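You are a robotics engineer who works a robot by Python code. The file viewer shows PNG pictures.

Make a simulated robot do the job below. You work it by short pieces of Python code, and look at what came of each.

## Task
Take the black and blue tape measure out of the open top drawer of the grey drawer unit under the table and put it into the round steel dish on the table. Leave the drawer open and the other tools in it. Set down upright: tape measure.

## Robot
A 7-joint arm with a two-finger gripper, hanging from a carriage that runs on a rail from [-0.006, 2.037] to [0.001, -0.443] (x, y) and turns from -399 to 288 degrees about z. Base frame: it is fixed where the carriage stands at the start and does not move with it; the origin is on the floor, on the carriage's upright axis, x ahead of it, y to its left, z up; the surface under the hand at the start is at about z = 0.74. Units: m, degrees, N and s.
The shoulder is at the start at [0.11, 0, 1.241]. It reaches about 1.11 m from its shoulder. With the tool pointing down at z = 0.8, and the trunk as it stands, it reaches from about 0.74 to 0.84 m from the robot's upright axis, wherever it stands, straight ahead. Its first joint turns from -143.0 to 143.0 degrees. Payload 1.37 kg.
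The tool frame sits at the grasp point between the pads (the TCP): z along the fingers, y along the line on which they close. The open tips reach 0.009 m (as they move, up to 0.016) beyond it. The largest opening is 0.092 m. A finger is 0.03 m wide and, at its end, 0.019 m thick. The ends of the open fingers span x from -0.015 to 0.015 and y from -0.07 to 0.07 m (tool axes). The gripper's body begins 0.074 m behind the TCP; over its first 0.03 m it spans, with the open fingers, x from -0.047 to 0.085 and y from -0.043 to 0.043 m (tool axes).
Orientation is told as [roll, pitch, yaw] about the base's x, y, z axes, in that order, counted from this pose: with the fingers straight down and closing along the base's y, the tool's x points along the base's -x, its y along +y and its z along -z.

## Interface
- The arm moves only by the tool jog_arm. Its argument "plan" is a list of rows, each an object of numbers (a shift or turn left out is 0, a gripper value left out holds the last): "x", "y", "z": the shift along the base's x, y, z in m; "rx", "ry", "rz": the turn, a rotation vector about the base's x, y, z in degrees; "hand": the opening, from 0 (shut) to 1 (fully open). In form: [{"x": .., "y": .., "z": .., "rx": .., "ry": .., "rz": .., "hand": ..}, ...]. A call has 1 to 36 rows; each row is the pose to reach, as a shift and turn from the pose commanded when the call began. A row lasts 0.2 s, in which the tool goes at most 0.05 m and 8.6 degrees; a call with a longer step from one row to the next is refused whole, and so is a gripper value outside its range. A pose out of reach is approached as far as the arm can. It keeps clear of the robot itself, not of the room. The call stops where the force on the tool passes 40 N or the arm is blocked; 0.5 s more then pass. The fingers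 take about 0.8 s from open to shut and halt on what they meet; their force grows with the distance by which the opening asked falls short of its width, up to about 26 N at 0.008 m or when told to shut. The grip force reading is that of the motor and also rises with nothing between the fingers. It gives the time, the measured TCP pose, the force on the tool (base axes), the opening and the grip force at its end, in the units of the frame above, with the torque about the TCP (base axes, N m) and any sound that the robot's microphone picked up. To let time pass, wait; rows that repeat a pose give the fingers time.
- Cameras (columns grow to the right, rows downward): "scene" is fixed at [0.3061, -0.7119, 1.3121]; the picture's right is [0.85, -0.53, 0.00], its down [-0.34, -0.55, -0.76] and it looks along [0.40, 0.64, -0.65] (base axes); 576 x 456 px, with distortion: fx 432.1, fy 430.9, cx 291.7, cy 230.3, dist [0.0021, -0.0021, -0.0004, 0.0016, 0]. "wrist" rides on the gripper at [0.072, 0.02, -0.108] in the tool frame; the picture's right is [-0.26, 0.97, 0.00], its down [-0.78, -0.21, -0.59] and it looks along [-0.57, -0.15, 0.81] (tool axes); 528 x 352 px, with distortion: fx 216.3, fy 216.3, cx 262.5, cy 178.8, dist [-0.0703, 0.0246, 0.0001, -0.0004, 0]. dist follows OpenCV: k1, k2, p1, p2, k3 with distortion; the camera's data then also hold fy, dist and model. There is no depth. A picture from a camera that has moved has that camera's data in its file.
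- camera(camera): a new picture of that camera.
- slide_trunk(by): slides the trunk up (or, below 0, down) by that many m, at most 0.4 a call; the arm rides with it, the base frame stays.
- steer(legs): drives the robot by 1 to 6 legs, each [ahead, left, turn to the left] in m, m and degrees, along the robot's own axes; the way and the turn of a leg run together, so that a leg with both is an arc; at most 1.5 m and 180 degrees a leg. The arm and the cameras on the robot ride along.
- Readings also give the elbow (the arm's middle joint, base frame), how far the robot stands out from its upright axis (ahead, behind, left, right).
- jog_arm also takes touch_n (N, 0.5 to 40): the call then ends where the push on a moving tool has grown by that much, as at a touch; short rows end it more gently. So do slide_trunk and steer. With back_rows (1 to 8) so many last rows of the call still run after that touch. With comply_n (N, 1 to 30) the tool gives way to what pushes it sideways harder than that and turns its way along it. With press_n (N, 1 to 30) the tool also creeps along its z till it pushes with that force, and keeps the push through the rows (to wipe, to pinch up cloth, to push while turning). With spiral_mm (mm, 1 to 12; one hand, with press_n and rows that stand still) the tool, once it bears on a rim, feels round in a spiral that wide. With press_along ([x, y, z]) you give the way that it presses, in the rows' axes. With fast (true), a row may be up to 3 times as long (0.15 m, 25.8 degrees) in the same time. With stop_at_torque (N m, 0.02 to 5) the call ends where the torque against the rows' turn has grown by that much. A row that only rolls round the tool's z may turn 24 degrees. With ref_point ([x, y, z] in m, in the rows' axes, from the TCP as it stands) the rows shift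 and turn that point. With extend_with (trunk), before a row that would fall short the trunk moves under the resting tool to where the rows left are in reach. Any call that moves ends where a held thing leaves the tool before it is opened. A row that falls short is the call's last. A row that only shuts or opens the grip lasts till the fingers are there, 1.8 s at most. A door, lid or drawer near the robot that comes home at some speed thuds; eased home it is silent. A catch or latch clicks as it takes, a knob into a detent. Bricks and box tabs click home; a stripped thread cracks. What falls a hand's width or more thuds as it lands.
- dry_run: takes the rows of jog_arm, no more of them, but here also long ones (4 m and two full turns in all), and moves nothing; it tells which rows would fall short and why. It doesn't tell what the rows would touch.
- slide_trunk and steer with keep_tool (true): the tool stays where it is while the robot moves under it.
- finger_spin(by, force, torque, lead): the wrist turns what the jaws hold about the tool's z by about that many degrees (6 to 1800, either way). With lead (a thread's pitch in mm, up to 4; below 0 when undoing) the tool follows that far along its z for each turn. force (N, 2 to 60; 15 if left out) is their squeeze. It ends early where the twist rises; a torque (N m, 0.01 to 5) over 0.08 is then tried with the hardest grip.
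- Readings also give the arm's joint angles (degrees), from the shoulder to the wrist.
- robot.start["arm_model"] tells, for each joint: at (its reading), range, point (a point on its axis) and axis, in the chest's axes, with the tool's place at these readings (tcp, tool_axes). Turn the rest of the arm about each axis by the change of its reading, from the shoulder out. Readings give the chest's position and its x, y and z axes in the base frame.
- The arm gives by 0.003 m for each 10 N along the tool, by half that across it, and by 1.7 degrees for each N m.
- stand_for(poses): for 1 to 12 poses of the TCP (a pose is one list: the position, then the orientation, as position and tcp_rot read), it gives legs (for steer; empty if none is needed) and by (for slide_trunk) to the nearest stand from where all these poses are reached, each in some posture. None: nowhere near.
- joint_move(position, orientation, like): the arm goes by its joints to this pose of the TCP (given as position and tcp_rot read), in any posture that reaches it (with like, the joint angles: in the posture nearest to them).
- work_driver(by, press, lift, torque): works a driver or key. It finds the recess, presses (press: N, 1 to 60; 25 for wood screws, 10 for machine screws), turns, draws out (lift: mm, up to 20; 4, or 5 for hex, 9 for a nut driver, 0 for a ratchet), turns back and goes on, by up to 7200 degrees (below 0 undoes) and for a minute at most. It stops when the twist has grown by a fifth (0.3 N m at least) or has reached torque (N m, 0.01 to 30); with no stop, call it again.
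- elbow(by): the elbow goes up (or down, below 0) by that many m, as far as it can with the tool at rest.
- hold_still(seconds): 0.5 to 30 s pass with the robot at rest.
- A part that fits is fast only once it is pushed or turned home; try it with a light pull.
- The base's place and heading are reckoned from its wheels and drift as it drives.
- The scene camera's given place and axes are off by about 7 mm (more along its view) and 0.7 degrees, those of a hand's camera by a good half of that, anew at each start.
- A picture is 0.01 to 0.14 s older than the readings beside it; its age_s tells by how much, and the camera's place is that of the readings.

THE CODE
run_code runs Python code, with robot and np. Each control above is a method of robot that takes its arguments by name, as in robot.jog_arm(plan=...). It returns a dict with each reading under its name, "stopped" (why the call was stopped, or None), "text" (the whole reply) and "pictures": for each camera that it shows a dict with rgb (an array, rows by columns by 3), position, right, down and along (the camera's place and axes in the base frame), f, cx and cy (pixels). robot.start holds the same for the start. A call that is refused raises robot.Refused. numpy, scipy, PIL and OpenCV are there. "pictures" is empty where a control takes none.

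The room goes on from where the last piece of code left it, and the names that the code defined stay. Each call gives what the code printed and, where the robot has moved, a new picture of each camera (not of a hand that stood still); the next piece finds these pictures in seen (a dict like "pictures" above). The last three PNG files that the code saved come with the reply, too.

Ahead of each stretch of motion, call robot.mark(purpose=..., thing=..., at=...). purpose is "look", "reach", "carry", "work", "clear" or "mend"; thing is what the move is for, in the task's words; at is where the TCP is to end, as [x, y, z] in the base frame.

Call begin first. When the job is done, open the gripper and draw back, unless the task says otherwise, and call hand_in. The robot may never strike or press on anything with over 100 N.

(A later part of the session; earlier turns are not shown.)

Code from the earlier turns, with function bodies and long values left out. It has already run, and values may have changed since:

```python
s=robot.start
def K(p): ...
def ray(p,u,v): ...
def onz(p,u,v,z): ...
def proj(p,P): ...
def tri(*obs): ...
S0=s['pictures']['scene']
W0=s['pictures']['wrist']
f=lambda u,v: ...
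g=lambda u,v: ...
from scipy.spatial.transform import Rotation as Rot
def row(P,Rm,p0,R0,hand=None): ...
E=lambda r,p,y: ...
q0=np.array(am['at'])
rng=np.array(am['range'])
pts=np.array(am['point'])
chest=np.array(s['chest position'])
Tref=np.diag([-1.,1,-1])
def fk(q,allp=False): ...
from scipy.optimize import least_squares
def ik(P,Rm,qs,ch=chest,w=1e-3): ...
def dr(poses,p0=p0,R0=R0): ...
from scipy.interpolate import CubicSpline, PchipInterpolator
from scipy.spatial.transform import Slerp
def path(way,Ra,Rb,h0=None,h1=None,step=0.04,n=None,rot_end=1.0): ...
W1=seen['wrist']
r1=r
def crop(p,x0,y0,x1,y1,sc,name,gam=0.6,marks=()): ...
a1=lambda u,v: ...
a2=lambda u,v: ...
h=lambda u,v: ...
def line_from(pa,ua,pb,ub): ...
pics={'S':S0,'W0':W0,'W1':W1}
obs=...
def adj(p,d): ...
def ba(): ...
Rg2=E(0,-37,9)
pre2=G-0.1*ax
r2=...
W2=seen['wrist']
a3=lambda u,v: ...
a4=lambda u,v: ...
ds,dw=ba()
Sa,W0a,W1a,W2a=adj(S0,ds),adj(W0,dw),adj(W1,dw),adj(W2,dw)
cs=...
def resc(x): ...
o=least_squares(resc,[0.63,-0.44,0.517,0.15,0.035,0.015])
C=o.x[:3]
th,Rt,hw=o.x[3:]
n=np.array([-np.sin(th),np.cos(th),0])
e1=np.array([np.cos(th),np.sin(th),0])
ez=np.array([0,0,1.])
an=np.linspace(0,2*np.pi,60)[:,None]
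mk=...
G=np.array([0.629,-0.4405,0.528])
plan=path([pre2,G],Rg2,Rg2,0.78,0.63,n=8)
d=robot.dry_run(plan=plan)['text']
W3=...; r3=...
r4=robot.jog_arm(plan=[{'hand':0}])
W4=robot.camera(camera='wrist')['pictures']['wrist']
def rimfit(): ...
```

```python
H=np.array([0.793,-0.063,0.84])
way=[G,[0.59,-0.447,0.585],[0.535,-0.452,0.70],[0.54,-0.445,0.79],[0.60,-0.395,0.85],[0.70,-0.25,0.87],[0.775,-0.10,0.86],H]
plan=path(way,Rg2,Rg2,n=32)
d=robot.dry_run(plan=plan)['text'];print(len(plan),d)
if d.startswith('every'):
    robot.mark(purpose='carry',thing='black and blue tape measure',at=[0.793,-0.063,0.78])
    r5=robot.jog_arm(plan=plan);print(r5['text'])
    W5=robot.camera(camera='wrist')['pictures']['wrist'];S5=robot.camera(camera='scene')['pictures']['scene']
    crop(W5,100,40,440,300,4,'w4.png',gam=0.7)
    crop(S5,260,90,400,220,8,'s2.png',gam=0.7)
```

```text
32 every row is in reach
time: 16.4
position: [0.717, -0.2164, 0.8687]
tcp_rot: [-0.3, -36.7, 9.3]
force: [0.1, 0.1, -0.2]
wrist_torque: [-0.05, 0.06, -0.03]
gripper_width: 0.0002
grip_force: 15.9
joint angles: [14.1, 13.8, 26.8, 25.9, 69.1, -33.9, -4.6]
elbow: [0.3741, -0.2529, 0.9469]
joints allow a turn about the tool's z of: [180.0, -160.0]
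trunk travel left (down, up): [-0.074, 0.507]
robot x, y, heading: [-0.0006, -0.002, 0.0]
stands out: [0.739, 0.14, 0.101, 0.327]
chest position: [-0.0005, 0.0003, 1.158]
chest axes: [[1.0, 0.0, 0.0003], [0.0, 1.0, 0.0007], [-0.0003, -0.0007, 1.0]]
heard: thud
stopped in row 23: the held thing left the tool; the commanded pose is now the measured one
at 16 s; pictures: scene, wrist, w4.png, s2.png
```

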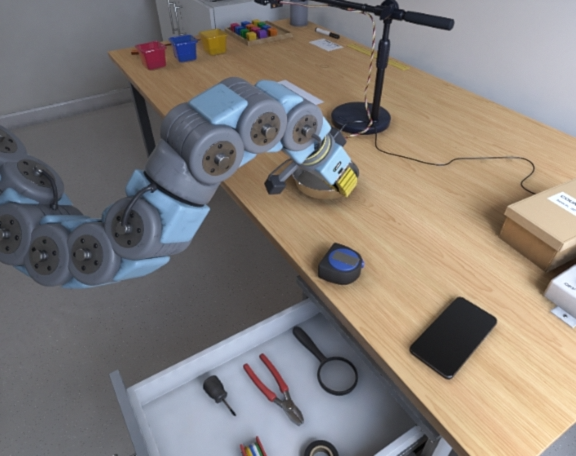

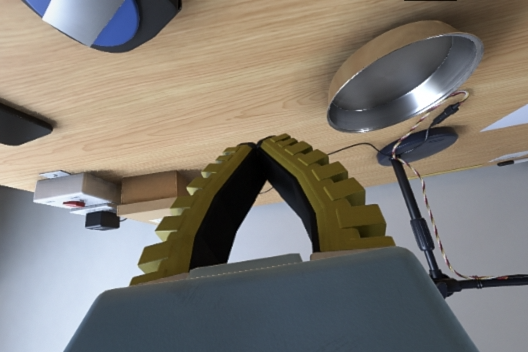

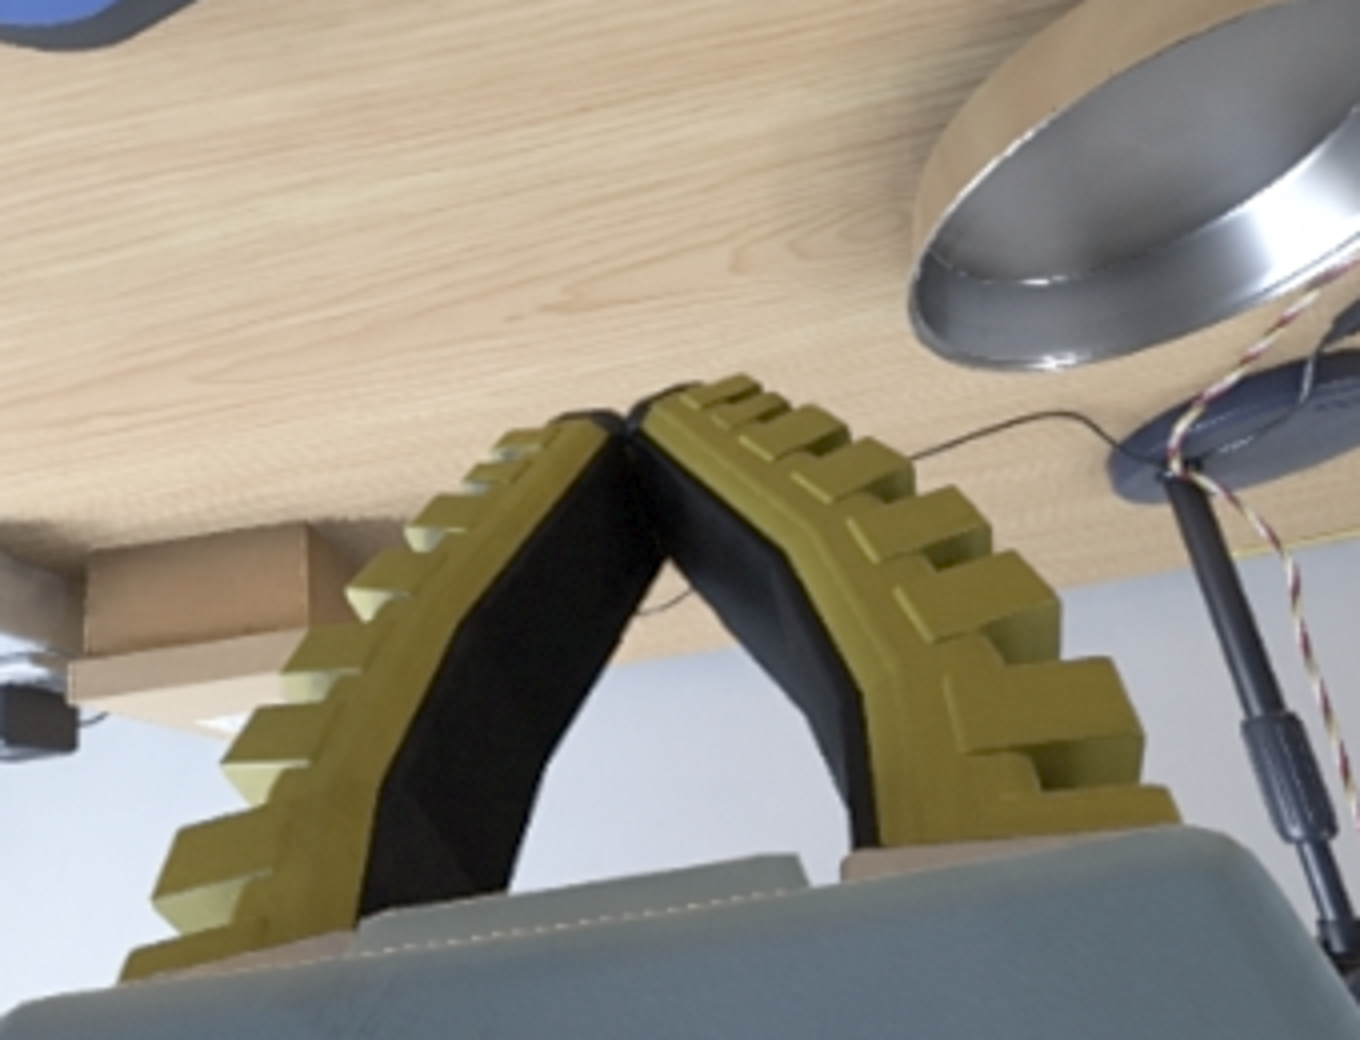

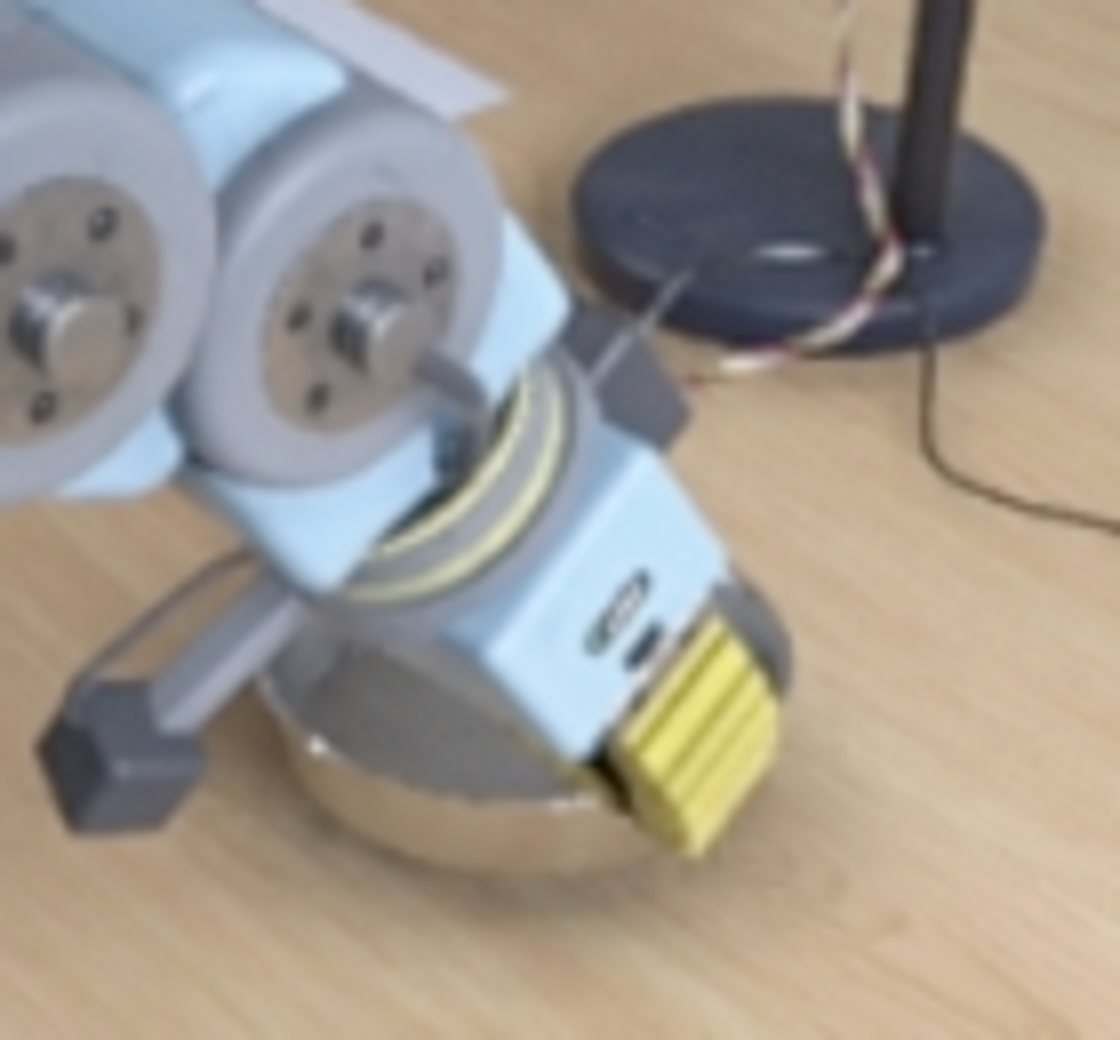

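```python
Ss=[robot.camera(camera='scene')['pictures']['scene'] for _ in range(4)]
S5=dict(Ss[0]);S5['rgb']=np.mean([p['rgb'] for p in Ss],0).astype(np.uint8)
W5=robot.camera(camera='wrist')['pictures']['wrist']
S5a,W5a=adj(S5,ds),adj(W5,dw)
crop(S5a,305,230,380,295,15,'s2.png',gam=0.55)
crop(W5a,0,0,220,80,6,'w4.png',gam=0.55)
print(onz(S5a,343,259,0.777))
```

```text
[ 0.6632 -0.3023  0.777 ]
at 16 s; pictures: s2.png, w4.png
```

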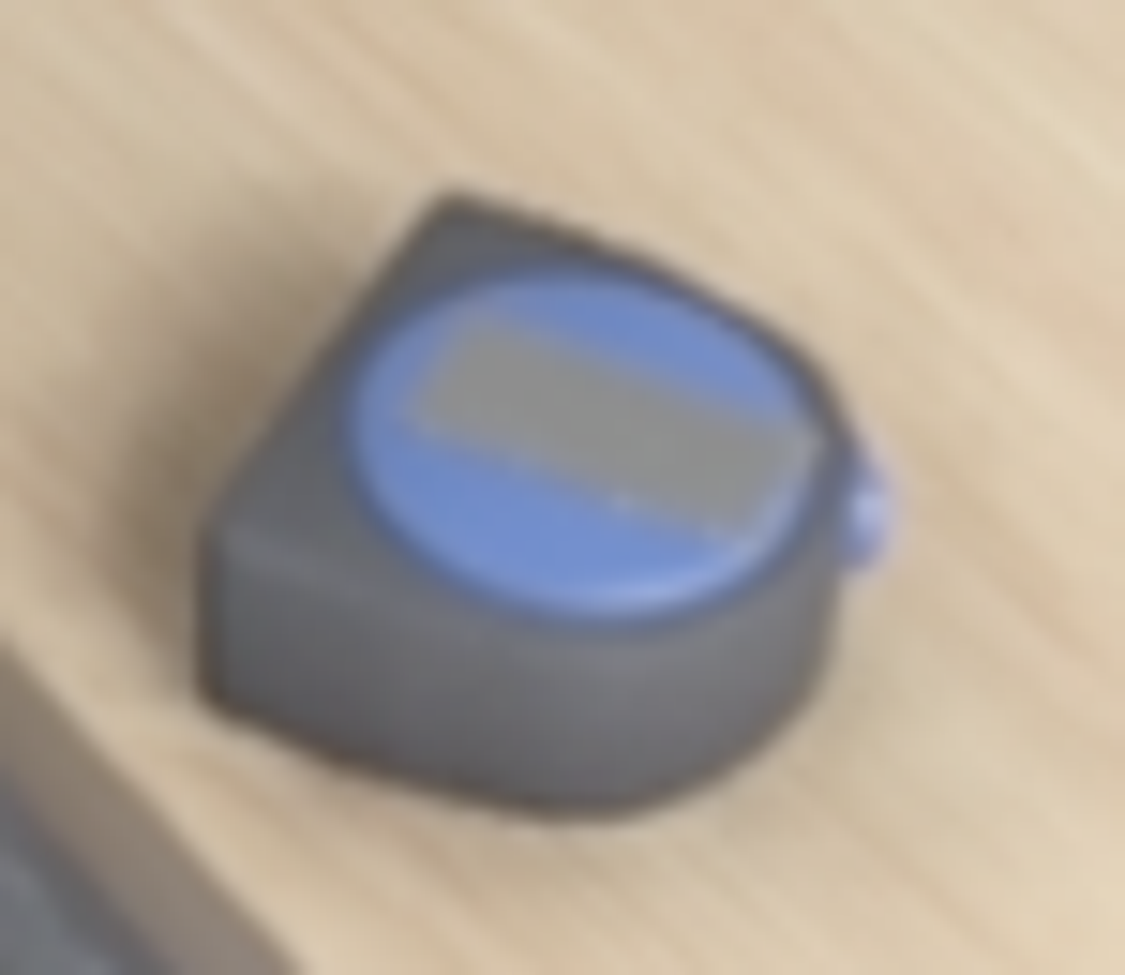

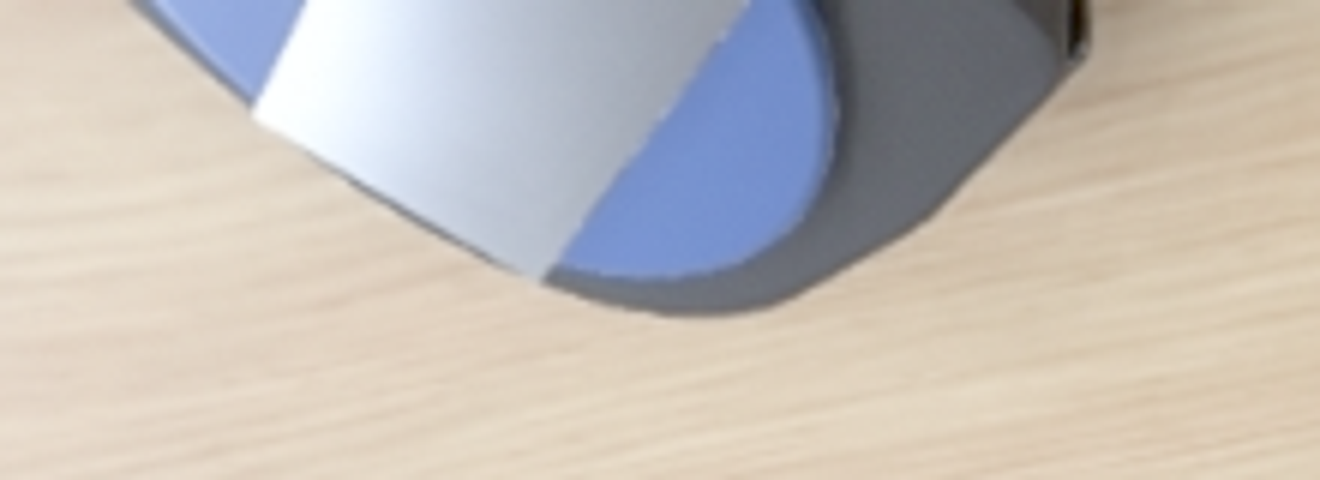

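```python
b1=lambda u,v:((u+.5)/15-.5+305,(v+.5)/15-.5+230)
b2=lambda u,v:((u+.5)/6-.5,(v+.5)/6-.5)
print('clip c1',tri((S5a,*b1(822,440)),(W5a,*b2(542,283))))
print('clip c2',tri((S5a,*b1(738,543)),(W5a,*b2(250,117))))
print('front corner',tri((S5a,*b1(447,188)),(W5a,*b2(1072,62))))
zt=0.772
A=onz(S5a,*b1(447,188),zt);B=onz(S5a,*b1(203,530),zt);print('base corners',A,B,np.linalg.norm(A-B),np.degrees(np.arctan2(*(A-B)[[1,0]])))
print('lower corner',[onz(S5a,*b1(200,700),z) for z in(0.738,0.743)])
cl=[onz(S5a,*b1(*u),0.777) for u in[(487,312),(405,415),(738,543),(822,440)]];print(cl,np.degrees(np.arctan2(*(cl[2]+cl[3]-cl[0]-cl[1])[[1,0]])))
cw=[onz(W5a,*b2(*u),0.777) for u in[(750,0),(310,0),(250,117),(542,283)]];print(cw,np.degrees(np.arctan2(*(cw[3]-cw[0])[[1,0]])))
print('disc',onz(S5a,*b1(584,447),0.775),[onz(S5a,*b1(*u),0.775) for u in[(345,430),(823,460),(575,268),(595,622)]])
# arm model with coupled hinges
def fk2(q,L,allp=False):
    l0,d2,l1,d3,l2,d4,l3,d6,l4=L
    p=np.array([0.11,0,0.085]);R=Rot.from_euler('z',-q[0],degrees=True).as_matrix();P=[p]
    def rx(ax,a):
        a=np.radians(a);c,s_=np.cos(a),np.sin(a)
        return np.array([[1,0,0],[0,c,-s_],[0,s_,c]]) if ax=='x' else np.array([[c,0,s_],[0,1,0],[-s_,0,c]]) if ax=='y' else np.array([[c,-s_,0],[s_,c,0],[0,0,1]])
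    seq=[(l0,'y',-q[1]),(d2,'y',-q[1]),(d2,'y',-q[1]),(l1,'x',-q[2]),(d3,'x',-q[2]),(l2,'y',-q[3]),(d4,'y',-q[3]),(d4,'y',-q[3]),(d4,'y',-q[3]),(l3/2,'z',-q[4]),(l3/2,'y',-q[5]),(d6,'y',-q[5]),(d6,'y',-q[5]),(l4,'z',-q[6])]
    for l,a,t in seq:
        p=p-R[:,2]*l;P.append(p);R=R@rx(a,t)
    return (p,R,np.array(P)) if allp else (p,R)
reads=[s,r1,r2,r3,r4,r5]
def rl(L):
    P=fk2(q0,L,True)[2];o=[P[3]-pts[1],P[5]-pts[2],P[9]-pts[3],P[13]-pts[5]]
    for r_ in reads:o.append(fk2(r_['joint angles'],L)[0]+r_['chest position']-np.array(r_['position']))
    return np.concatenate(o)
o=least_squares(rl,[0.085,.068,.07,.068,.07,.065,.13,.06,.213]);L=o.x;print(L,np.abs(o.fun).max())
for r_ in reads:print(Rot.from_matrix(fk2(r_['joint angles'],L)[1]).as_euler('xyz',degrees=True),r_['tcp_rot'])
```

```text
clip c1 (array([ 0.691 , -0.3142,  0.773 ]), [0.0005370579454860852, 0.0005370579454858856])
clip c2 (array([ 0.6708, -0.3237,  0.775 ]), [0.0005378341390376119, 0.0005378341390375683])
front corner (array([ 0.6828, -0.2517,  0.7685]), [0.00031317962688253635, 0.00031317962688262043])
base corners [ 0.68   -0.2547  0.772 ] [ 0.6213 -0.2867  0.772 ] 0.06688562988733535 28.592084941484686
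lower corner [array([ 0.6246, -0.2834,  0.738 ]), array([ 0.6218, -0.2871,  0.743 ])]
[array([ 0.6676, -0.2791,  0.777 ]), array([ 0.649 , -0.2879,  0.777 ]), array([ 0.6688, -0.3253,  0.777 ]), array([ 0.6875, -0.3174,  0.777 ])] -62.30029253558784
[array([ 0.6682, -0.2748,  0.777 ]), array([ 0.6631, -0.309 ,  0.777 ]), array([ 0.6703, -0.3224,  0.777 ]), array([ 0.6889, -0.3116,  0.777 ])] -60.66758993735524
disc [ 0.6648 -0.3019  0.775 ] [array([ 0.6429, -0.2846,  0.775 ]), array([ 0.6869, -0.3185,  0.775 ]), array([ 0.6824, -0.277 ,  0.775 ]), array([ 0.6487, -0.325 ,  0.775 ])]
[0.0846 0.0683 0.0701 0.0665 0.0677 0.0683 0.1286 0.0679 0.2146] 0.0018164370913234668
[-0.0187 -0.2701 -0.1165] [0.1, 0.0, -0.1]
[ -0.1918 -29.7631   8.9532] [0.0, -29.7, 9.0]
[  0.0742 -36.8089   9.1849] [0.0, -36.9, 9.3]
[ -0.1458 -37.1587   9.0497] [0.2, -37.2, 9.0]
[ -0.2274 -36.9877   9.2092] [-0.1, -37.0, 9.2]
[ -0.3241 -36.8016   9.1418] [-0.3, -36.7, 9.3]
at 16 s; pictures: none, as the robot has not moved
```

```python
import time
mid=rng.mean(1);hwq=(rng[:,1]-rng[:,0])/2
def ik2(P,Rm,qs,ch,w=2e-3,ws=1e-3):
    Rt=Rm.as_matrix()
    def r(q):
        p,R=fk2(q,L)
        return np.r_[p+ch-P,0.2*(R-Rt).ravel(),w*((q-mid)/hwq)**3,ws*(q-qs)/hwq]
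    o=least_squares(r,np.clip(qs,rng[:,0]+.01,rng[:,1]-.01),bounds=(rng[:,0],rng[:,1]),x_scale=hwq,max_nfev=40)
    return o.x,np.linalg.norm(o.fun[:12])
def best(P,Rm,ch,n=5):
    rs=np.random.RandomState(0);out=[]
    for i in range(n):
        qs=np.array(r5['joint angles']) if i==0 else mid+hwq*rs.uniform(-.7,.7,7)*[.3,1,1,1,1,1,1]
        q,e=ik2(P,Rm,qs,ch,ws=0);out.append((round(e,3),float(np.abs((q-mid)/hwq).max()),q))
    return min(out,key=lambda t:t[:2])
np.set_printoptions(precision=3,suppress=True)
Tc=np.array([0.664,-0.300,0.757]);hu=-61.4
t0=time.time()
for al in (35,45):
  for cy in (0,-0.15,-0.3,-0.43):
    for tz in (0,0.15):
        e,m,q=best(Tc,E(0,al,hu),chest+[0,cy,tz],3);print(al,cy,tz,e,round(m,2),q.round(0))
print(time.time()-t0)
```

```text
35 0 0 0.033 1.0 [ 35.  29.   1.   1.  16. -39.  29.]
35 0 0.15 0.061 0.87 [ 35.  25.   1.   1.  15. -34.  26.]
35 -0.15 0 0.0 0.88 [  6.  33.  14.  -7.  12. -34.  28.]
35 -0.15 0.15 0.011 0.89 [ 24.  24.   1.   1.  21. -35.  35.]
35 -0.3 0 0.062 1.0 [-27.  12.  36.  14.  90. -39.  72.]
35 -0.3 0.15 0.0 0.81 [-15.  26.  19.  -4.  28. -32.  33.]
35 -0.43 0 0.034 1.0 [-42.  14.  36.  12.  86. -39.  79.]
35 -0.43 0.15 0.0 0.87 [-38.  21.  25.   1.  46. -34.  47.]
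45 0 0 0.063 1.0 [ 37.  30.   0.  -1.  20. -39.  29.]
45 0 0.15 0.092 0.92 [ 36.  25.   1.   1.  19. -36.  26.]
45 -0.15 0 0.124 1.0 [-18.  13.  36.  11.  86. -39.  55.]
45 -0.15 0.15 0.039 0.93 [ 26.  24.   1.   1.  25. -36.  35.]
45 -0.3 0 0.079 1.0 [-27.  12.  36.  13.  97. -39.  71.]
45 -0.3 0.15 0.005 0.9 [ 14.  23.   2.   1.  32. -35.  43.]
45 -0.43 0 0.045 1.0 [ -37.   14.   34.   12.  -89.   39. -102.]
45 -0.43 0.15 0.0 0.79 [ -9.  26.   9.  -5.  37. -31.  42.]
1.0063245296478271
at 16 s; pictures: none, as the robot has not moved
```

```python
def toolpt(p,r_,u,v,x=0.015):
    Rw=E(*r_['tcp_rot']).as_matrix()@Tref;o,d=ray(adj(p,dw),u,v);o=Rw.T@(o-np.array(r_['position']));d=Rw.T@d
    return (o+d*(x-o[0])/d[0])[1:]
c4=lambda u,v:((u+.5)/4-.5+100,(v+.5)/4-.5+40)
np.set_printoptions(precision=4,suppress=True)
print('.092',[toolpt(W0,s,*f(*u)) for u in[(806,615),(840,460),(876,305),(462,672),(447,540),(432,418)]])
print('.072',[toolpt(W2,r2,*a4(*u)) for u in[(862,668),(876,570),(878,450),(870,340),(506,722),(506,620),(513,520),(530,430)]])
print('.059',[toolpt(W3,r3,*c4(*u)) for u in[(874,832),(886,680),(872,520),(828,360),(360,915),(362,780),(385,630),(440,465)]])
print('grip',[toolpt(W4,r4,*c4(*u)) for u in[(855,842),(852,700),(795,545),(375,915),(390,780),(450,625)]])
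uvec=np.array([np.cos(np.radians(hu)),np.sin(np.radians(hu)),0])
P5=np.array(r5['position']);R5=E(*r5['tcp_rot'])
def poses(al,yp):
    Rp=E(0,al,hu);a=Rp.as_matrix()@[0,0,-1];Gp=np.array([0.664,-0.300,0.763]);Rd=E(0,al-90,yp);Dp=np.array([0.795,-0.062,0.775]);ad=Rd.as_matrix()@[0,0,-1]
    return [(Gp-0.09*a,Rp),(Gp,Rp),(Gp+[0.01,0,0.03],Rp),(np.array([0.74,-0.21,0.83]),E(0,al-45,(hu+yp)/2)),(Dp+[0,0,0.065],Rd),(Dp,Rd),(Dp-0.1*ad+[0,0,0.04],Rd)]
for al in (35,40):
  for cy in (-0.15,-0.2,-0.25,-0.3,-0.35):
    for tz in (0.05,0.1,0.15):
        ch=chest+[0,cy,tz];ms=[];es=[]
        for i,(P,Rm) in enumerate(poses(al,0)):
            if i==0:e,m,q=best(P,Rm,ch,6)
            else:q,e=ik2(P,Rm,q,ch,ws=2e-4)
            ms.append(np.abs((q-mid)/hwq).max());es.append(e)
        if max(es)<0.003:print(al,cy,tz,np.round(ms,2))
```

```text
.092 [array([ 0.0179, -0.0668]), array([ 0.0288, -0.0408]), array([0.0502, 0.008 ]), array([-0.0264, -0.0671]), array([-0.0376, -0.0406]), array([-0.058 ,  0.0061])]
.072 [array([ 0.0194, -0.0686]), array([ 0.0239, -0.0553]), array([ 0.0299, -0.0308]), array([0.0374, 0.0081]), array([-0.0221, -0.0681]), array([-0.0272, -0.0514]), array([-0.0332, -0.0273]), array([-0.0389,  0.0062])]
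.059 [array([ 0.0196, -0.0679]), array([ 0.0236, -0.0533]), array([ 0.0272, -0.0303]), array([0.0294, 0.0102]), array([-0.0214, -0.0678]), array([-0.0254, -0.0533]), array([-0.029 , -0.0307]), array([-0.0301,  0.0077])]
grip [array([ 0.0179, -0.0674]), array([ 0.0202, -0.0537]), array([ 0.0184, -0.0303]), array([-0.0204, -0.0671]), array([-0.0228, -0.0529]), array([-0.021 , -0.0312])]
40 -0.35 0.1 [0.85 0.79 0.82 0.98 0.64 0.57 0.8 ]
at 16 s; pictures: none, as the robot has not moved
```

```python
def evalstand(al,cy,tz,yp=0,show=False):
    ch=chest+[0,cy,tz];ms=[];es=[];q=np.array([5,28,12,-3,25,-32,33.])
    for i,(P,Rm) in enumerate(poses(al,yp)):
        q,e=ik2(P,Rm,q,ch,ws=2e-4)
        if e>0.002:q,e=ik2(P,Rm,q,ch,ws=2e-4)
        ms.append(np.abs((q-mid)/hwq).max());es.append(e)
        if show:print(q.round(0),round(e,4))
    return np.round(ms,2),np.round(es,3)
for al in (35,40):
  for cy in (-0.15,-0.2,-0.25,-0.3,-0.35,-0.42):
    for tz in (0.0,0.05,0.1,0.15,0.2):
        ms,es=evalstand(al,cy,tz)
        if es.max()<0.03:print(al,cy,tz,ms,es)
```

```text
35 -0.15 0.15 [0.95 0.89 0.92 0.92 0.51 0.41 0.75] [0.021 0.009 0.008 0.    0.    0.    0.   ]
35 -0.2 0.2 [0.9  0.84 0.86 0.9  0.42 0.33 0.64] [0.017 0.012 0.009 0.    0.    0.    0.   ]
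35 -0.3 0.0 [0.97 0.94 0.96 1.   0.77 0.68 0.74] [0.    0.    0.    0.011 0.    0.    0.   ]
35 -0.35 0.0 [0.98 0.95 0.96 1.   0.75 0.67 0.7 ] [0.    0.    0.    0.002 0.    0.    0.   ]
35 -0.35 0.2 [0.76 0.7  0.73 0.85 0.91 0.69 1.  ] [0.    0.    0.    0.    0.    0.    0.028]
35 -0.42 0.0 [0.97 0.95 0.95 0.97 0.7  0.64 0.72] [0. 0. 0. 0. 0. 0. 0.]
35 -0.42 0.05 [0.93 0.89 0.91 0.97 0.64 0.57 0.75] [0. 0. 0. 0. 0. 0. 0.]
35 -0.42 0.1 [0.87 0.79 0.83 0.93 0.73 0.49 0.73] [0. 0. 0. 0. 0. 0. 0.]
35 -0.42 0.15 [0.79 0.73 0.75 0.86 0.81 0.45 0.68] [0. 0. 0. 0. 0. 0. 0.]
35 -0.42 0.2 [0.76 0.7  0.72 0.75 0.67 0.43 0.6 ] [0. 0. 0. 0. 0. 0. 0.]
40 -0.15 0.05 [1.   0.97 1.   1.   0.68 0.6  0.85] [0.024 0.    0.001 0.    0.    0.    0.   ]
40 -0.2 0.15 [0.96 0.91 0.93 0.94 0.55 0.46 0.71] [0.024 0.01  0.008 0.    0.    0.    0.   ]
40 -0.25 0.0 [0.96 0.87 0.9  1.   0.71 0.64 0.77] [0.    0.    0.    0.011 0.    0.    0.   ]
40 -0.25 0.2 [0.91 0.85 0.88 0.91 0.48 0.39 0.6 ] [0.022 0.015 0.011 0.    0.    0.    0.   ]
40 -0.3 0.2 [0.9  0.84 0.86 0.88 0.47 0.38 0.56] [0.011 0.007 0.003 0.    0.    0.    0.   ]
40 -0.35 0.0 [0.97 0.93 0.96 1.   0.79 0.71 0.95] [0. 0. 0. 0. 0. 0. 0.]
40 -0.35 0.1 [0.85 0.79 0.82 0.98 0.64 0.57 0.8 ] [0. 0. 0. 0. 0. 0. 0.]
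40 -0.35 0.2 [0.89 0.82 0.78 0.8  0.93 0.75 0.74] [0.003 0.001 0.    0.    0.    0.    0.   ]
40 -0.42 0.0 [0.97 0.94 0.96 0.9  0.73 0.67 0.87] [0. 0. 0. 0. 0. 0. 0.]
40 -0.42 0.05 [0.91 0.86 0.89 0.89 0.68 0.61 0.83] [0. 0. 0. 0. 0. 0. 0.]
40 -0.42 0.1 [0.84 0.78 0.8  0.86 0.72 0.52 0.79] [0. 0. 0. 0. 0. 0. 0.]
40 -0.42 0.15 [0.8  0.75 0.77 0.78 0.75 0.42 0.73] [0. 0. 0. 0. 0. 0. 0.]
40 -0.42 0.2 [0.78 0.73 0.73 0.68 0.74 0.4  0.56] [0. 0. 0. 0. 0. 0. 0.]
at 16 s; pictures: none, as the robot has not moved
```

```python
def ik3(P,Rm,q,ch,it=40,k=0.3):
    Rt=Rm.as_matrix();q=np.array(q,float)
    def err(q):
        p,R=fk2(q,L);return np.r_[P-p-ch,0.2*Rot.from_matrix(Rt@R.T).as_rotvec()]
    for i in range(it):
        e=err(q);J=np.stack([(e-err(q+np.eye(7)[j]*hwq*1e-4))/1e-4 for j in range(7)],1)
        x=(q-mid)/hwq;Jp=J.T@np.linalg.inv(J@J.T+1e-5*np.eye(6))
        dx=Jp@e+(np.eye(7)-Jp@J)@(-k*x**5)*(i<it-4)
        dx*=min(1,0.2/(np.abs(dx).max()+1e-9));q=np.clip(q+dx*hwq,rng[:,0],rng[:,1])
    return q,np.linalg.norm(err(q))
def tabclear(q,ch):
    Pn=fk2(q,L,True)[2][:14]+ch
    return np.hypot(np.maximum(0.61-Pn[:,0],0),np.maximum(Pn[:,2]-0.74,0)).min()
def dense(al,cy,tz,yp=0,show=False):
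    ch=chest+[0,cy,tz];ps=[(P5+[0,cy,tz],R5)]+poses(al,yp);q=np.array(r5['joint angles']);out=[]
    for (Pa,Ra),(Pb,Rb) in zip(ps,ps[1:]):
        sl=Slerp([0,1],Rot.concatenate([Ra,Rb]));m=em=0;cl=9
        for t in np.linspace(0,1,7)[1:]:
            q,e=ik3(Pa+(Pb-Pa)*t,sl(t),q,ch,12);m=max(m,np.abs((q-mid)/hwq).max());em=max(em,e);cl=min(cl,tabclear(q,ch))
        out.append((m,em,cl))
        if show:print(q.round(0))
    return np.array(out).T
for al,cy,tz in[(38,-0.25,0.08),(38,-0.28,0.1),(38,-0.3,0.12),(38,-0.35,0.12)]:
    print(al,cy,tz);print(dense(al,cy,tz,show=cy==-0.3).round(3))
```

```text
38 -0.25 0.08
[[1.    0.866 0.843 1.    1.    0.678 0.848]
 [0.077 0.    0.    0.167 0.954 0.    0.   ]
 [0.263 0.192 0.197 0.244 0.232 0.167 0.184]]
38 -0.28 0.1
[[1.    0.851 0.824 1.    1.    0.649 0.819]
 [0.074 0.    0.    0.079 0.922 0.    0.   ]
 [0.263 0.192 0.197 0.244 0.232 0.167 0.184]]
38 -0.3 0.12
[  0.  31.  12.  -5.  21. -34.  35.]
[ -8.  29.  16.  -7.  24. -31.  32.]
[-10.  30.  17.  -7.  22. -31.  33.]
[-67.  29.  36.  -2.  -0. -25.  23.]
[-46.   9.  18.  21.   1. -25.  40.]
[-43.   9.  13.  19.  -8. -21.  40.]
[-39.   6.  10.  29. -10. -31.  35.]
[[1.    0.837 0.807 1.    1.    0.617 0.787]
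 [0.066 0.    0.    0.033 0.965 0.    0.   ]
 [0.263 0.192 0.197 0.244 0.232 0.167 0.184]]
38 -0.35 0.12
[[1.    0.834 0.796 0.985 1.    0.598 0.779]
 [0.068 0.    0.    0.    0.899 0.    0.   ]
 [0.263 0.192 0.197 0.244 0.232 0.167 0.184]]
at 16 s; pictures: none, as the robot has not moved
```

```python
al=38;ch=chest+[0,-0.30,0.12]
ps=poses(al,0)
qpre,e=ik3(*ps[0],[0,31,12,-5,21,-34,35],ch);qlift,e2=ik3(*ps[2],qpre,ch)
def showj(qa,qb,n=9):
    for t in np.linspace(0,1,n):
        q=qa+(qb-qa)*t;p,R=fk2(q,L);print((p+ch).round(3),Rot.from_matrix(R).as_euler('xyz',degrees=True).round(0),q.round(0),round(tabclear(q,ch),3))
showj(np.array(r5['joint angles']),qpre)
for yp in (-30,-15,0,15):
    qh,e=ik3(*poses(al,yp)[4],[-40,20,12,0,20,-5,20],ch);print(yp,qh.round(0),e)
    if yp in(-15,0):showj(qlift,qh,7)
```

```text
[ 0.718 -0.517  0.988] [ -0. -37.   9.] [ 14.  14.  27.  26.  69. -34.  -5.] 0.404
[ 0.748 -0.567  0.99 ] [ 15. -35. -13.] [ 13.  16.  24.  22.  63. -34.   1.] 0.392
[ 0.771 -0.594  0.972] [ 26. -27. -30.] [ 13.  18.  22.  18.  57. -34.   6.] 0.382
[ 0.788 -0.594  0.942] [ 32. -16. -41.] [ 12.  20.  19.  14.  52. -33.  11.] 0.375
[ 0.798 -0.569  0.907] [ 33.  -2. -47.] [ 11.  23.  17.   9.  46. -33.  16.] 0.346
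[ 0.797 -0.522  0.874] [ 30.  11. -51.] [ 10.  25.  14.   5.  40. -33.  21.] 0.316
[ 0.779 -0.462  0.85 ] [ 24.  22. -53.] [ 10.  27.  12.   1.  34. -33.  26.] 0.291
[ 0.744 -0.401  0.836] [ 14.  32. -57.] [  9.  29.   9.  -3.  28. -33.  31.] 0.273
[ 0.691 -0.349  0.834] [ -0.  38. -61.] [  8.  32.   7.  -7.  22. -32.  36.] 0.263
-30 [-72.  15.  25.  10. -15. -25.  69.] 6.97024986428111e-16
-15 [-93.  28.  36.  -7. -51.  -8.  72.] 0.08646014818473483
[ 0.674 -0.3    0.793] [  0.  38. -61.] [-10.  30.  17.  -7.  22. -31.  33.] 0.222
[ 0.679 -0.285  0.75 ] [ -7.  21. -61.] [-23.  30.  20.  -7.  10. -27.  40.] 0.208
[ 0.697 -0.27   0.73 ] [ -9.   4. -55.] [-37.  29.  23.  -7.  -2. -23.  46.] 0.202
[ 0.727 -0.241  0.734] [ -8. -12. -46.] [-51.  29.  26.  -7. -14. -20.  53.] 0.201
[ 0.76  -0.185  0.757] [ -6. -28. -35.] [-65.  28.  30.  -7. -26. -16.  59.] 0.206
[ 0.781 -0.097  0.792] [ -3. -41. -23.] [-79.  28.  33.  -7. -39. -12.  66.] 0.215
[0.773 0.017 0.829] [ -0. -51.  -8.] [-93.  28.  36.  -7. -51.  -8.  72.] 0.224
0 [-141.   -2.   36.  -17.   99.  -15.    1.] 0.3083421201301488
[ 0.674 -0.3    0.793] [  0.  38. -61.] [-10.  30.  17.  -7.  22. -31.  33.] 0.222
[ 0.54  -0.147  0.655] [ -7.  45. -57.] [-31.  25.  20.  -9.  35. -29.  28.] 0.066
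[ 0.386 -0.13   0.546] [-17.  42. -58.] [-53.  20.  23. -10.  47. -26.  22.] 0.084
[ 0.305 -0.23   0.479] [-22.  29. -53.] [-75.  14.  26. -12.  60. -23.  17.] 0.166
[ 0.36  -0.369  0.477] [-22.   9. -42.] [-97.   9.  30. -14.  73. -20.  11.] 0.172
[ 0.541 -0.434  0.563] [-18. -16. -26.] [-119.    4.   33.  -15.   86.  -18.    6.] 0.091
[ 0.748 -0.34   0.743] [-13. -43.  -9.] [-141.   -2.   36.  -17.   99.  -15.    1.] 0.157
15 [-37.   9.  17.  23.  15. -22.  21.] 1.9028379239740153e-17
at 16 s; pictures: none, as the robot has not moved
```

```python
def densep(ps,ch,q,show=True):
    out=[]
    for (Pa,Ra),(Pb,Rb) in zip(ps,ps[1:]):
        Pa=np.array(Pa);Pb=np.array(Pb)
        sl=Slerp([0,1],Rot.concatenate([Ra,Rb]));m=em=0;cl=9
        for t in np.linspace(0,1,9)[1:]:
            q,e=ik3(Pa+(Pb-Pa)*t,sl(t),q,ch,10);m=max(m,np.abs((q-mid)/hwq).max());em=max(em,e);cl=min(cl,tabclear(q,ch))
        if show:print('  ',q.round(0),round(m,2),round(em,3),round(cl,2))
for cy,tz in[(-0.30,0.13),(-0.33,0.15)]:
  for yp in(-30,-15):
    print(cy,tz,yp);ps=poses(38,yp)
    pp=[(P5+[0,cy,tz],R5),([0.77,-0.47,0.88],E(15,0,-35))]+ps[:3]+[([0.77,-0.2,0.81],E(0,-7,-50))]+ps[4:]
    densep(pp,chest+[0,cy,tz],np.array(r5['joint angles']))
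```

```text
-0.3 0.13 -30
   [-12.  22.  24.  10.  36. -36.  14.] 0.96 0.0 0.35
   [  4.  30.  10.  -6.  22. -33.  36.] 0.92 0.0 0.26
   [ -5.  29.  13.  -7.  24. -30.  32.] 0.83 0.0 0.19
   [ -8.  30.  15.  -7.  23. -31.  33.] 0.8 0.0 0.2
   [-53.  27.  27.  -1.   1. -25.  48.] 0.79 0.0 0.24
   [-72.  15.  24.  10. -16. -25.  70.] 0.91 0.0 0.23
   [-59.  16.  15.   9. -30. -23.  76.] 0.66 0.0 0.17
   [-61.  12.  15.  19. -27. -34.  66.] 0.86 0.0 0.18
-0.3 0.13 -15
   [-12.  22.  24.  10.  36. -36.  14.] 0.96 0.0 0.35
   [  4.  30.  10.  -6.  22. -33.  36.] 0.92 0.0 0.26
   [ -5.  29.  13.  -7.  24. -30.  32.] 0.83 0.0 0.19
   [ -8.  30.  15.  -7.  23. -31.  33.] 0.8 0.0 0.2
   [-53.  27.  27.  -1.   1. -25.  48.] 0.79 0.0 0.24
   [-93.  25.  36.  -5. -36.  -8.  65.] 1.0 0.07 0.22
   [-83.  24.  31.  -7. -50.  -7.  85.] 1.0 0.034 0.17
   [-141.   37.   36.  -17. -164.  -39.  154.] 1.0 0.859 0.18
-0.33 0.15 -30
   [-12.  20.  24.  11.  39. -36.  19.] 0.95 0.0 0.35
   [ -0.  30.  11.  -5.  24. -33.  36.] 0.93 0.0 0.26
   [ -7.  28.  13.  -7.  27. -29.  34.] 0.81 0.0 0.19
   [-10.  29.  15.  -7.  26. -30.  35.] 0.78 0.0 0.2
   [-51.  27.  24.  -1.   2. -25.  52.] 0.76 0.0 0.24
   [-71.  18.  21.   6. -27. -22.  75.] 0.79 0.0 0.23
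   [-58.  19.  12.   4. -41. -20.  85.] 0.58 0.0 0.17
   [-71.  14.  19.  15. -22. -31.  72.] 0.8 0.0 0.18
-0.33 0.15 -15
   [-12.  20.  24.  11.  39. -36.  19.] 0.95 0.0 0.35
   [ -0.  30.  11.  -5.  24. -33.  36.] 0.93 0.0 0.26
   [ -7.  28.  13.  -7.  27. -29.  34.] 0.81 0.0 0.19
   [-10.  29.  15.  -7.  26. -30.  35.] 0.78 0.0 0.2
   [-51.  27.  24.  -1.   2. -25.  52.] 0.76 0.0 0.24
   [-78.  12.  29.  10.  -1. -22.  62.] 0.95 0.0 0.23
   [-55.  13.  13.  12. -25. -21.  64.] 0.62 0.0 0.17
   [-51.  10.   9.  23. -29. -31.  52.] 0.79 0.0 0.18
at 16 s; pictures: none, as the robot has not moved
```

```python
al=38;Rp=E(0,al,hu);ap=Rp.as_matrix()@[0,0,-1];Gp=np.array([0.664,-0.300,0.763]);pre3=Gp-0.09*ap
robot.mark(purpose='mend',thing='black and blue tape measure',at=pre3.tolist())
r6=robot.slide_trunk(by=0.14);print(r6['position'],r6['stopped'])
if not r6['stopped']:
    r7=robot.steer(legs=[[0,-0.31,0]]);print(r7['text'])
    P7=np.array(r7['position']);R7=E(*r7['tcp_rot'])
    from scipy.spatial.transform import RotationSpline
    def path2(way,rots,ts,n,h0=None,h1=None):
        way=np.array(way,float);cs=PchipInterpolator(ts,way);rs=RotationSpline(ts,Rot.concatenate(rots))
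        v=np.minimum(1,np.minimum(np.arange(n)+.5,n-np.arange(n)-.5)/(n*0.2));u=np.clip(np.cumsum(v)/v.sum(),0,1)
        return [row(cs(t),rs(t),way[0],rots[0],None if h0 is None else min(1,h0+(h1-h0)*min(1,t*1.5))) for t in u]
    plan=path2([P7,[0.765,-0.46,0.89],pre3],[R7,E(15,0,-35),Rp],[0,.5,1],20,0.1,1.0)
    print(robot.dry_run(plan=plan)['text'])
```

```text
[0.7157, -0.2166, 0.9307] None
time: 21.0
position: [0.716, -0.5368, 0.9295]
tcp_rot: [-0.3, -36.8, 8.9]
force: [0.1, -0.6, 0.3]
wrist_torque: [-0.01, 0.01, 0.0]
gripper_width: 0.0002
grip_force: 16.0
joint angles: [12.0, 14.2, 29.3, 25.5, 72.9, -33.7, -4.2]
elbow: [0.3753, -0.569, 1.0115]
trunk travel left (down, up): [-0.12, 0.461]
robot x, y, heading: [0.0015, -0.3126, -0.4]
stands out: [0.739, 0.14, 0.1, 0.328]
chest position: [0.0005, -0.3119, 1.2034]
chest axes: [[1.0, -0.0079, 0.0], [0.0079, 1.0, -0.0001], [0.0, 0.0001, 1.0]]
every row is in reach
at 21 s; pictures: scene, wrist
```

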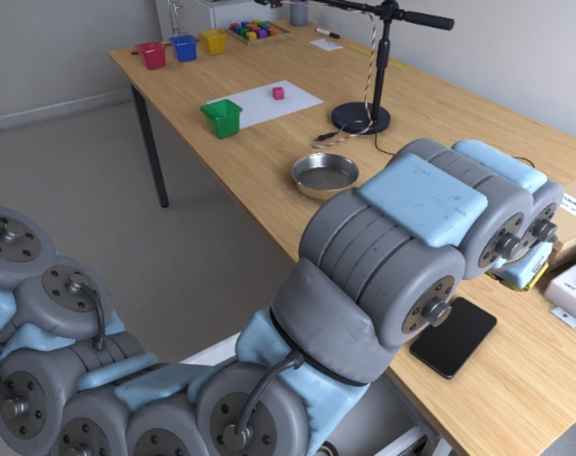

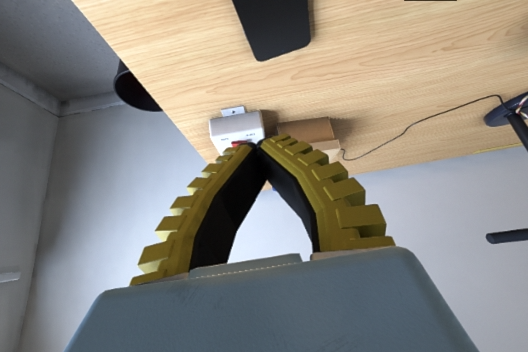

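```python
print(r6['text'])
print(fk2(r7['joint angles'],L)[0]+r7['chest position'])
base=[([0.765,-0.46,0.89],E(15,0,-35)),(pre3,Rp),(Gp,Rp),(Gp+[0.01,0,0.03],Rp)]
print(dr(base,P7,R7))
for yp in(-45,-30,-15):
    ps=poses(38,yp)
    print(yp,dr(base+[([0.77,-0.2,0.81],E(0,-7,-55))]+ps[4:],P7,R7))
```

```text
time: 18.6
position: [0.7157, -0.2166, 0.9307]
tcp_rot: [-0.3, -36.8, 9.3]
force: [0.0, 0.3, -0.5]
wrist_torque: [-0.02, -0.03, -0.02]
gripper_width: 0.0002
grip_force: 15.6
joint angles: [12.0, 14.2, 29.4, 25.5, 72.9, -33.7, -4.1]
elbow: [0.3726, -0.2556, 1.0121]
out of reach, approached as far as the arm can: row 1
trunk travel left (down, up): [-0.12, 0.461]
robot x, y, heading: [-0.0006, -0.002, 0.0]
stands out: [0.739, 0.14, 0.1, 0.328]
chest position: [0.0007, 0.0002, 1.2032]
chest axes: [[1.0, 0.0, 0.0], [0.0, 1.0, 0.0], [0.0, 0.0, 1.0]]
[ 0.7179 -0.5274  0.9298]
every row is in reach
-45 every row is in reach
-30 every row is in reach
-15 every row is in reach
at 21 s; pictures: scene, wrist
```

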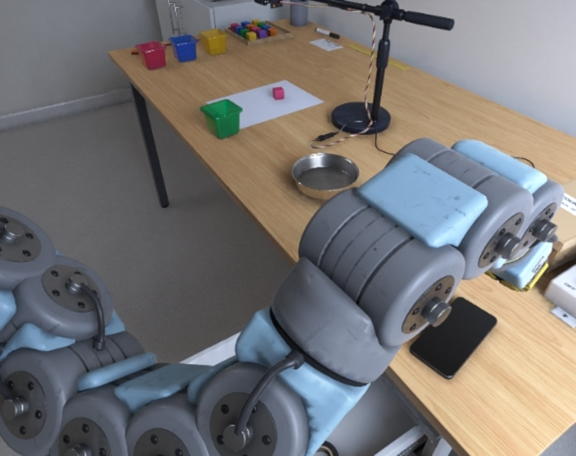

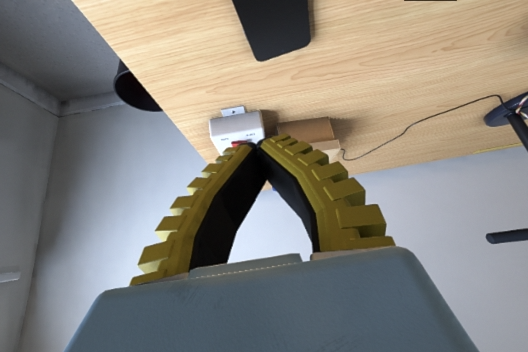

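```python
robot.mark(purpose='mend',thing='black and blue tape measure',at=pre3.tolist())
r8=robot.jog_arm(plan=plan);print(r8['text'],pre3)
W8=robot.camera(camera='wrist')['pictures']['wrist'];S8=robot.camera(camera='scene')['pictures']['scene']
crop(W8,170,20,370,180,7,'w4.png',gam=0.55)
crop(S8,290,180,450,320,8,'s2.png',gam=0.7)
```

```text
time: 25.2
position: [0.6902, -0.3482, 0.8362]
tcp_rot: [-0.1, 37.9, -61.5]
force: [0.1, 0.4, 0.0]
wrist_torque: [-0.03, 0.02, 0.04]
gripper_width: 0.0919
grip_force: 0.1
joint angles: [-11.7, 34.3, 20.2, -6.5, 12.9, -35.2, 35.3]
elbow: [0.5778, -0.4223, 1.1501]
joints allow a turn about the tool's z of: [130.0, -210.0]
trunk travel left (down, up): [-0.12, 0.461]
robot x, y, heading: [-0.0005, -0.3143, -0.5]
stands out: [0.817, 0.14, 0.102, 0.233]
chest position: [0.0015, -0.3124, 1.2027]
chest axes: [[1.0, -0.0079, -0.0001], [0.0079, 1.0, 0.0001], [0.0001, -0.0001, 1.0]] [ 0.6905 -0.3486  0.8339]
at 25 s; pictures: scene, wrist, w4.png, s2.png
```

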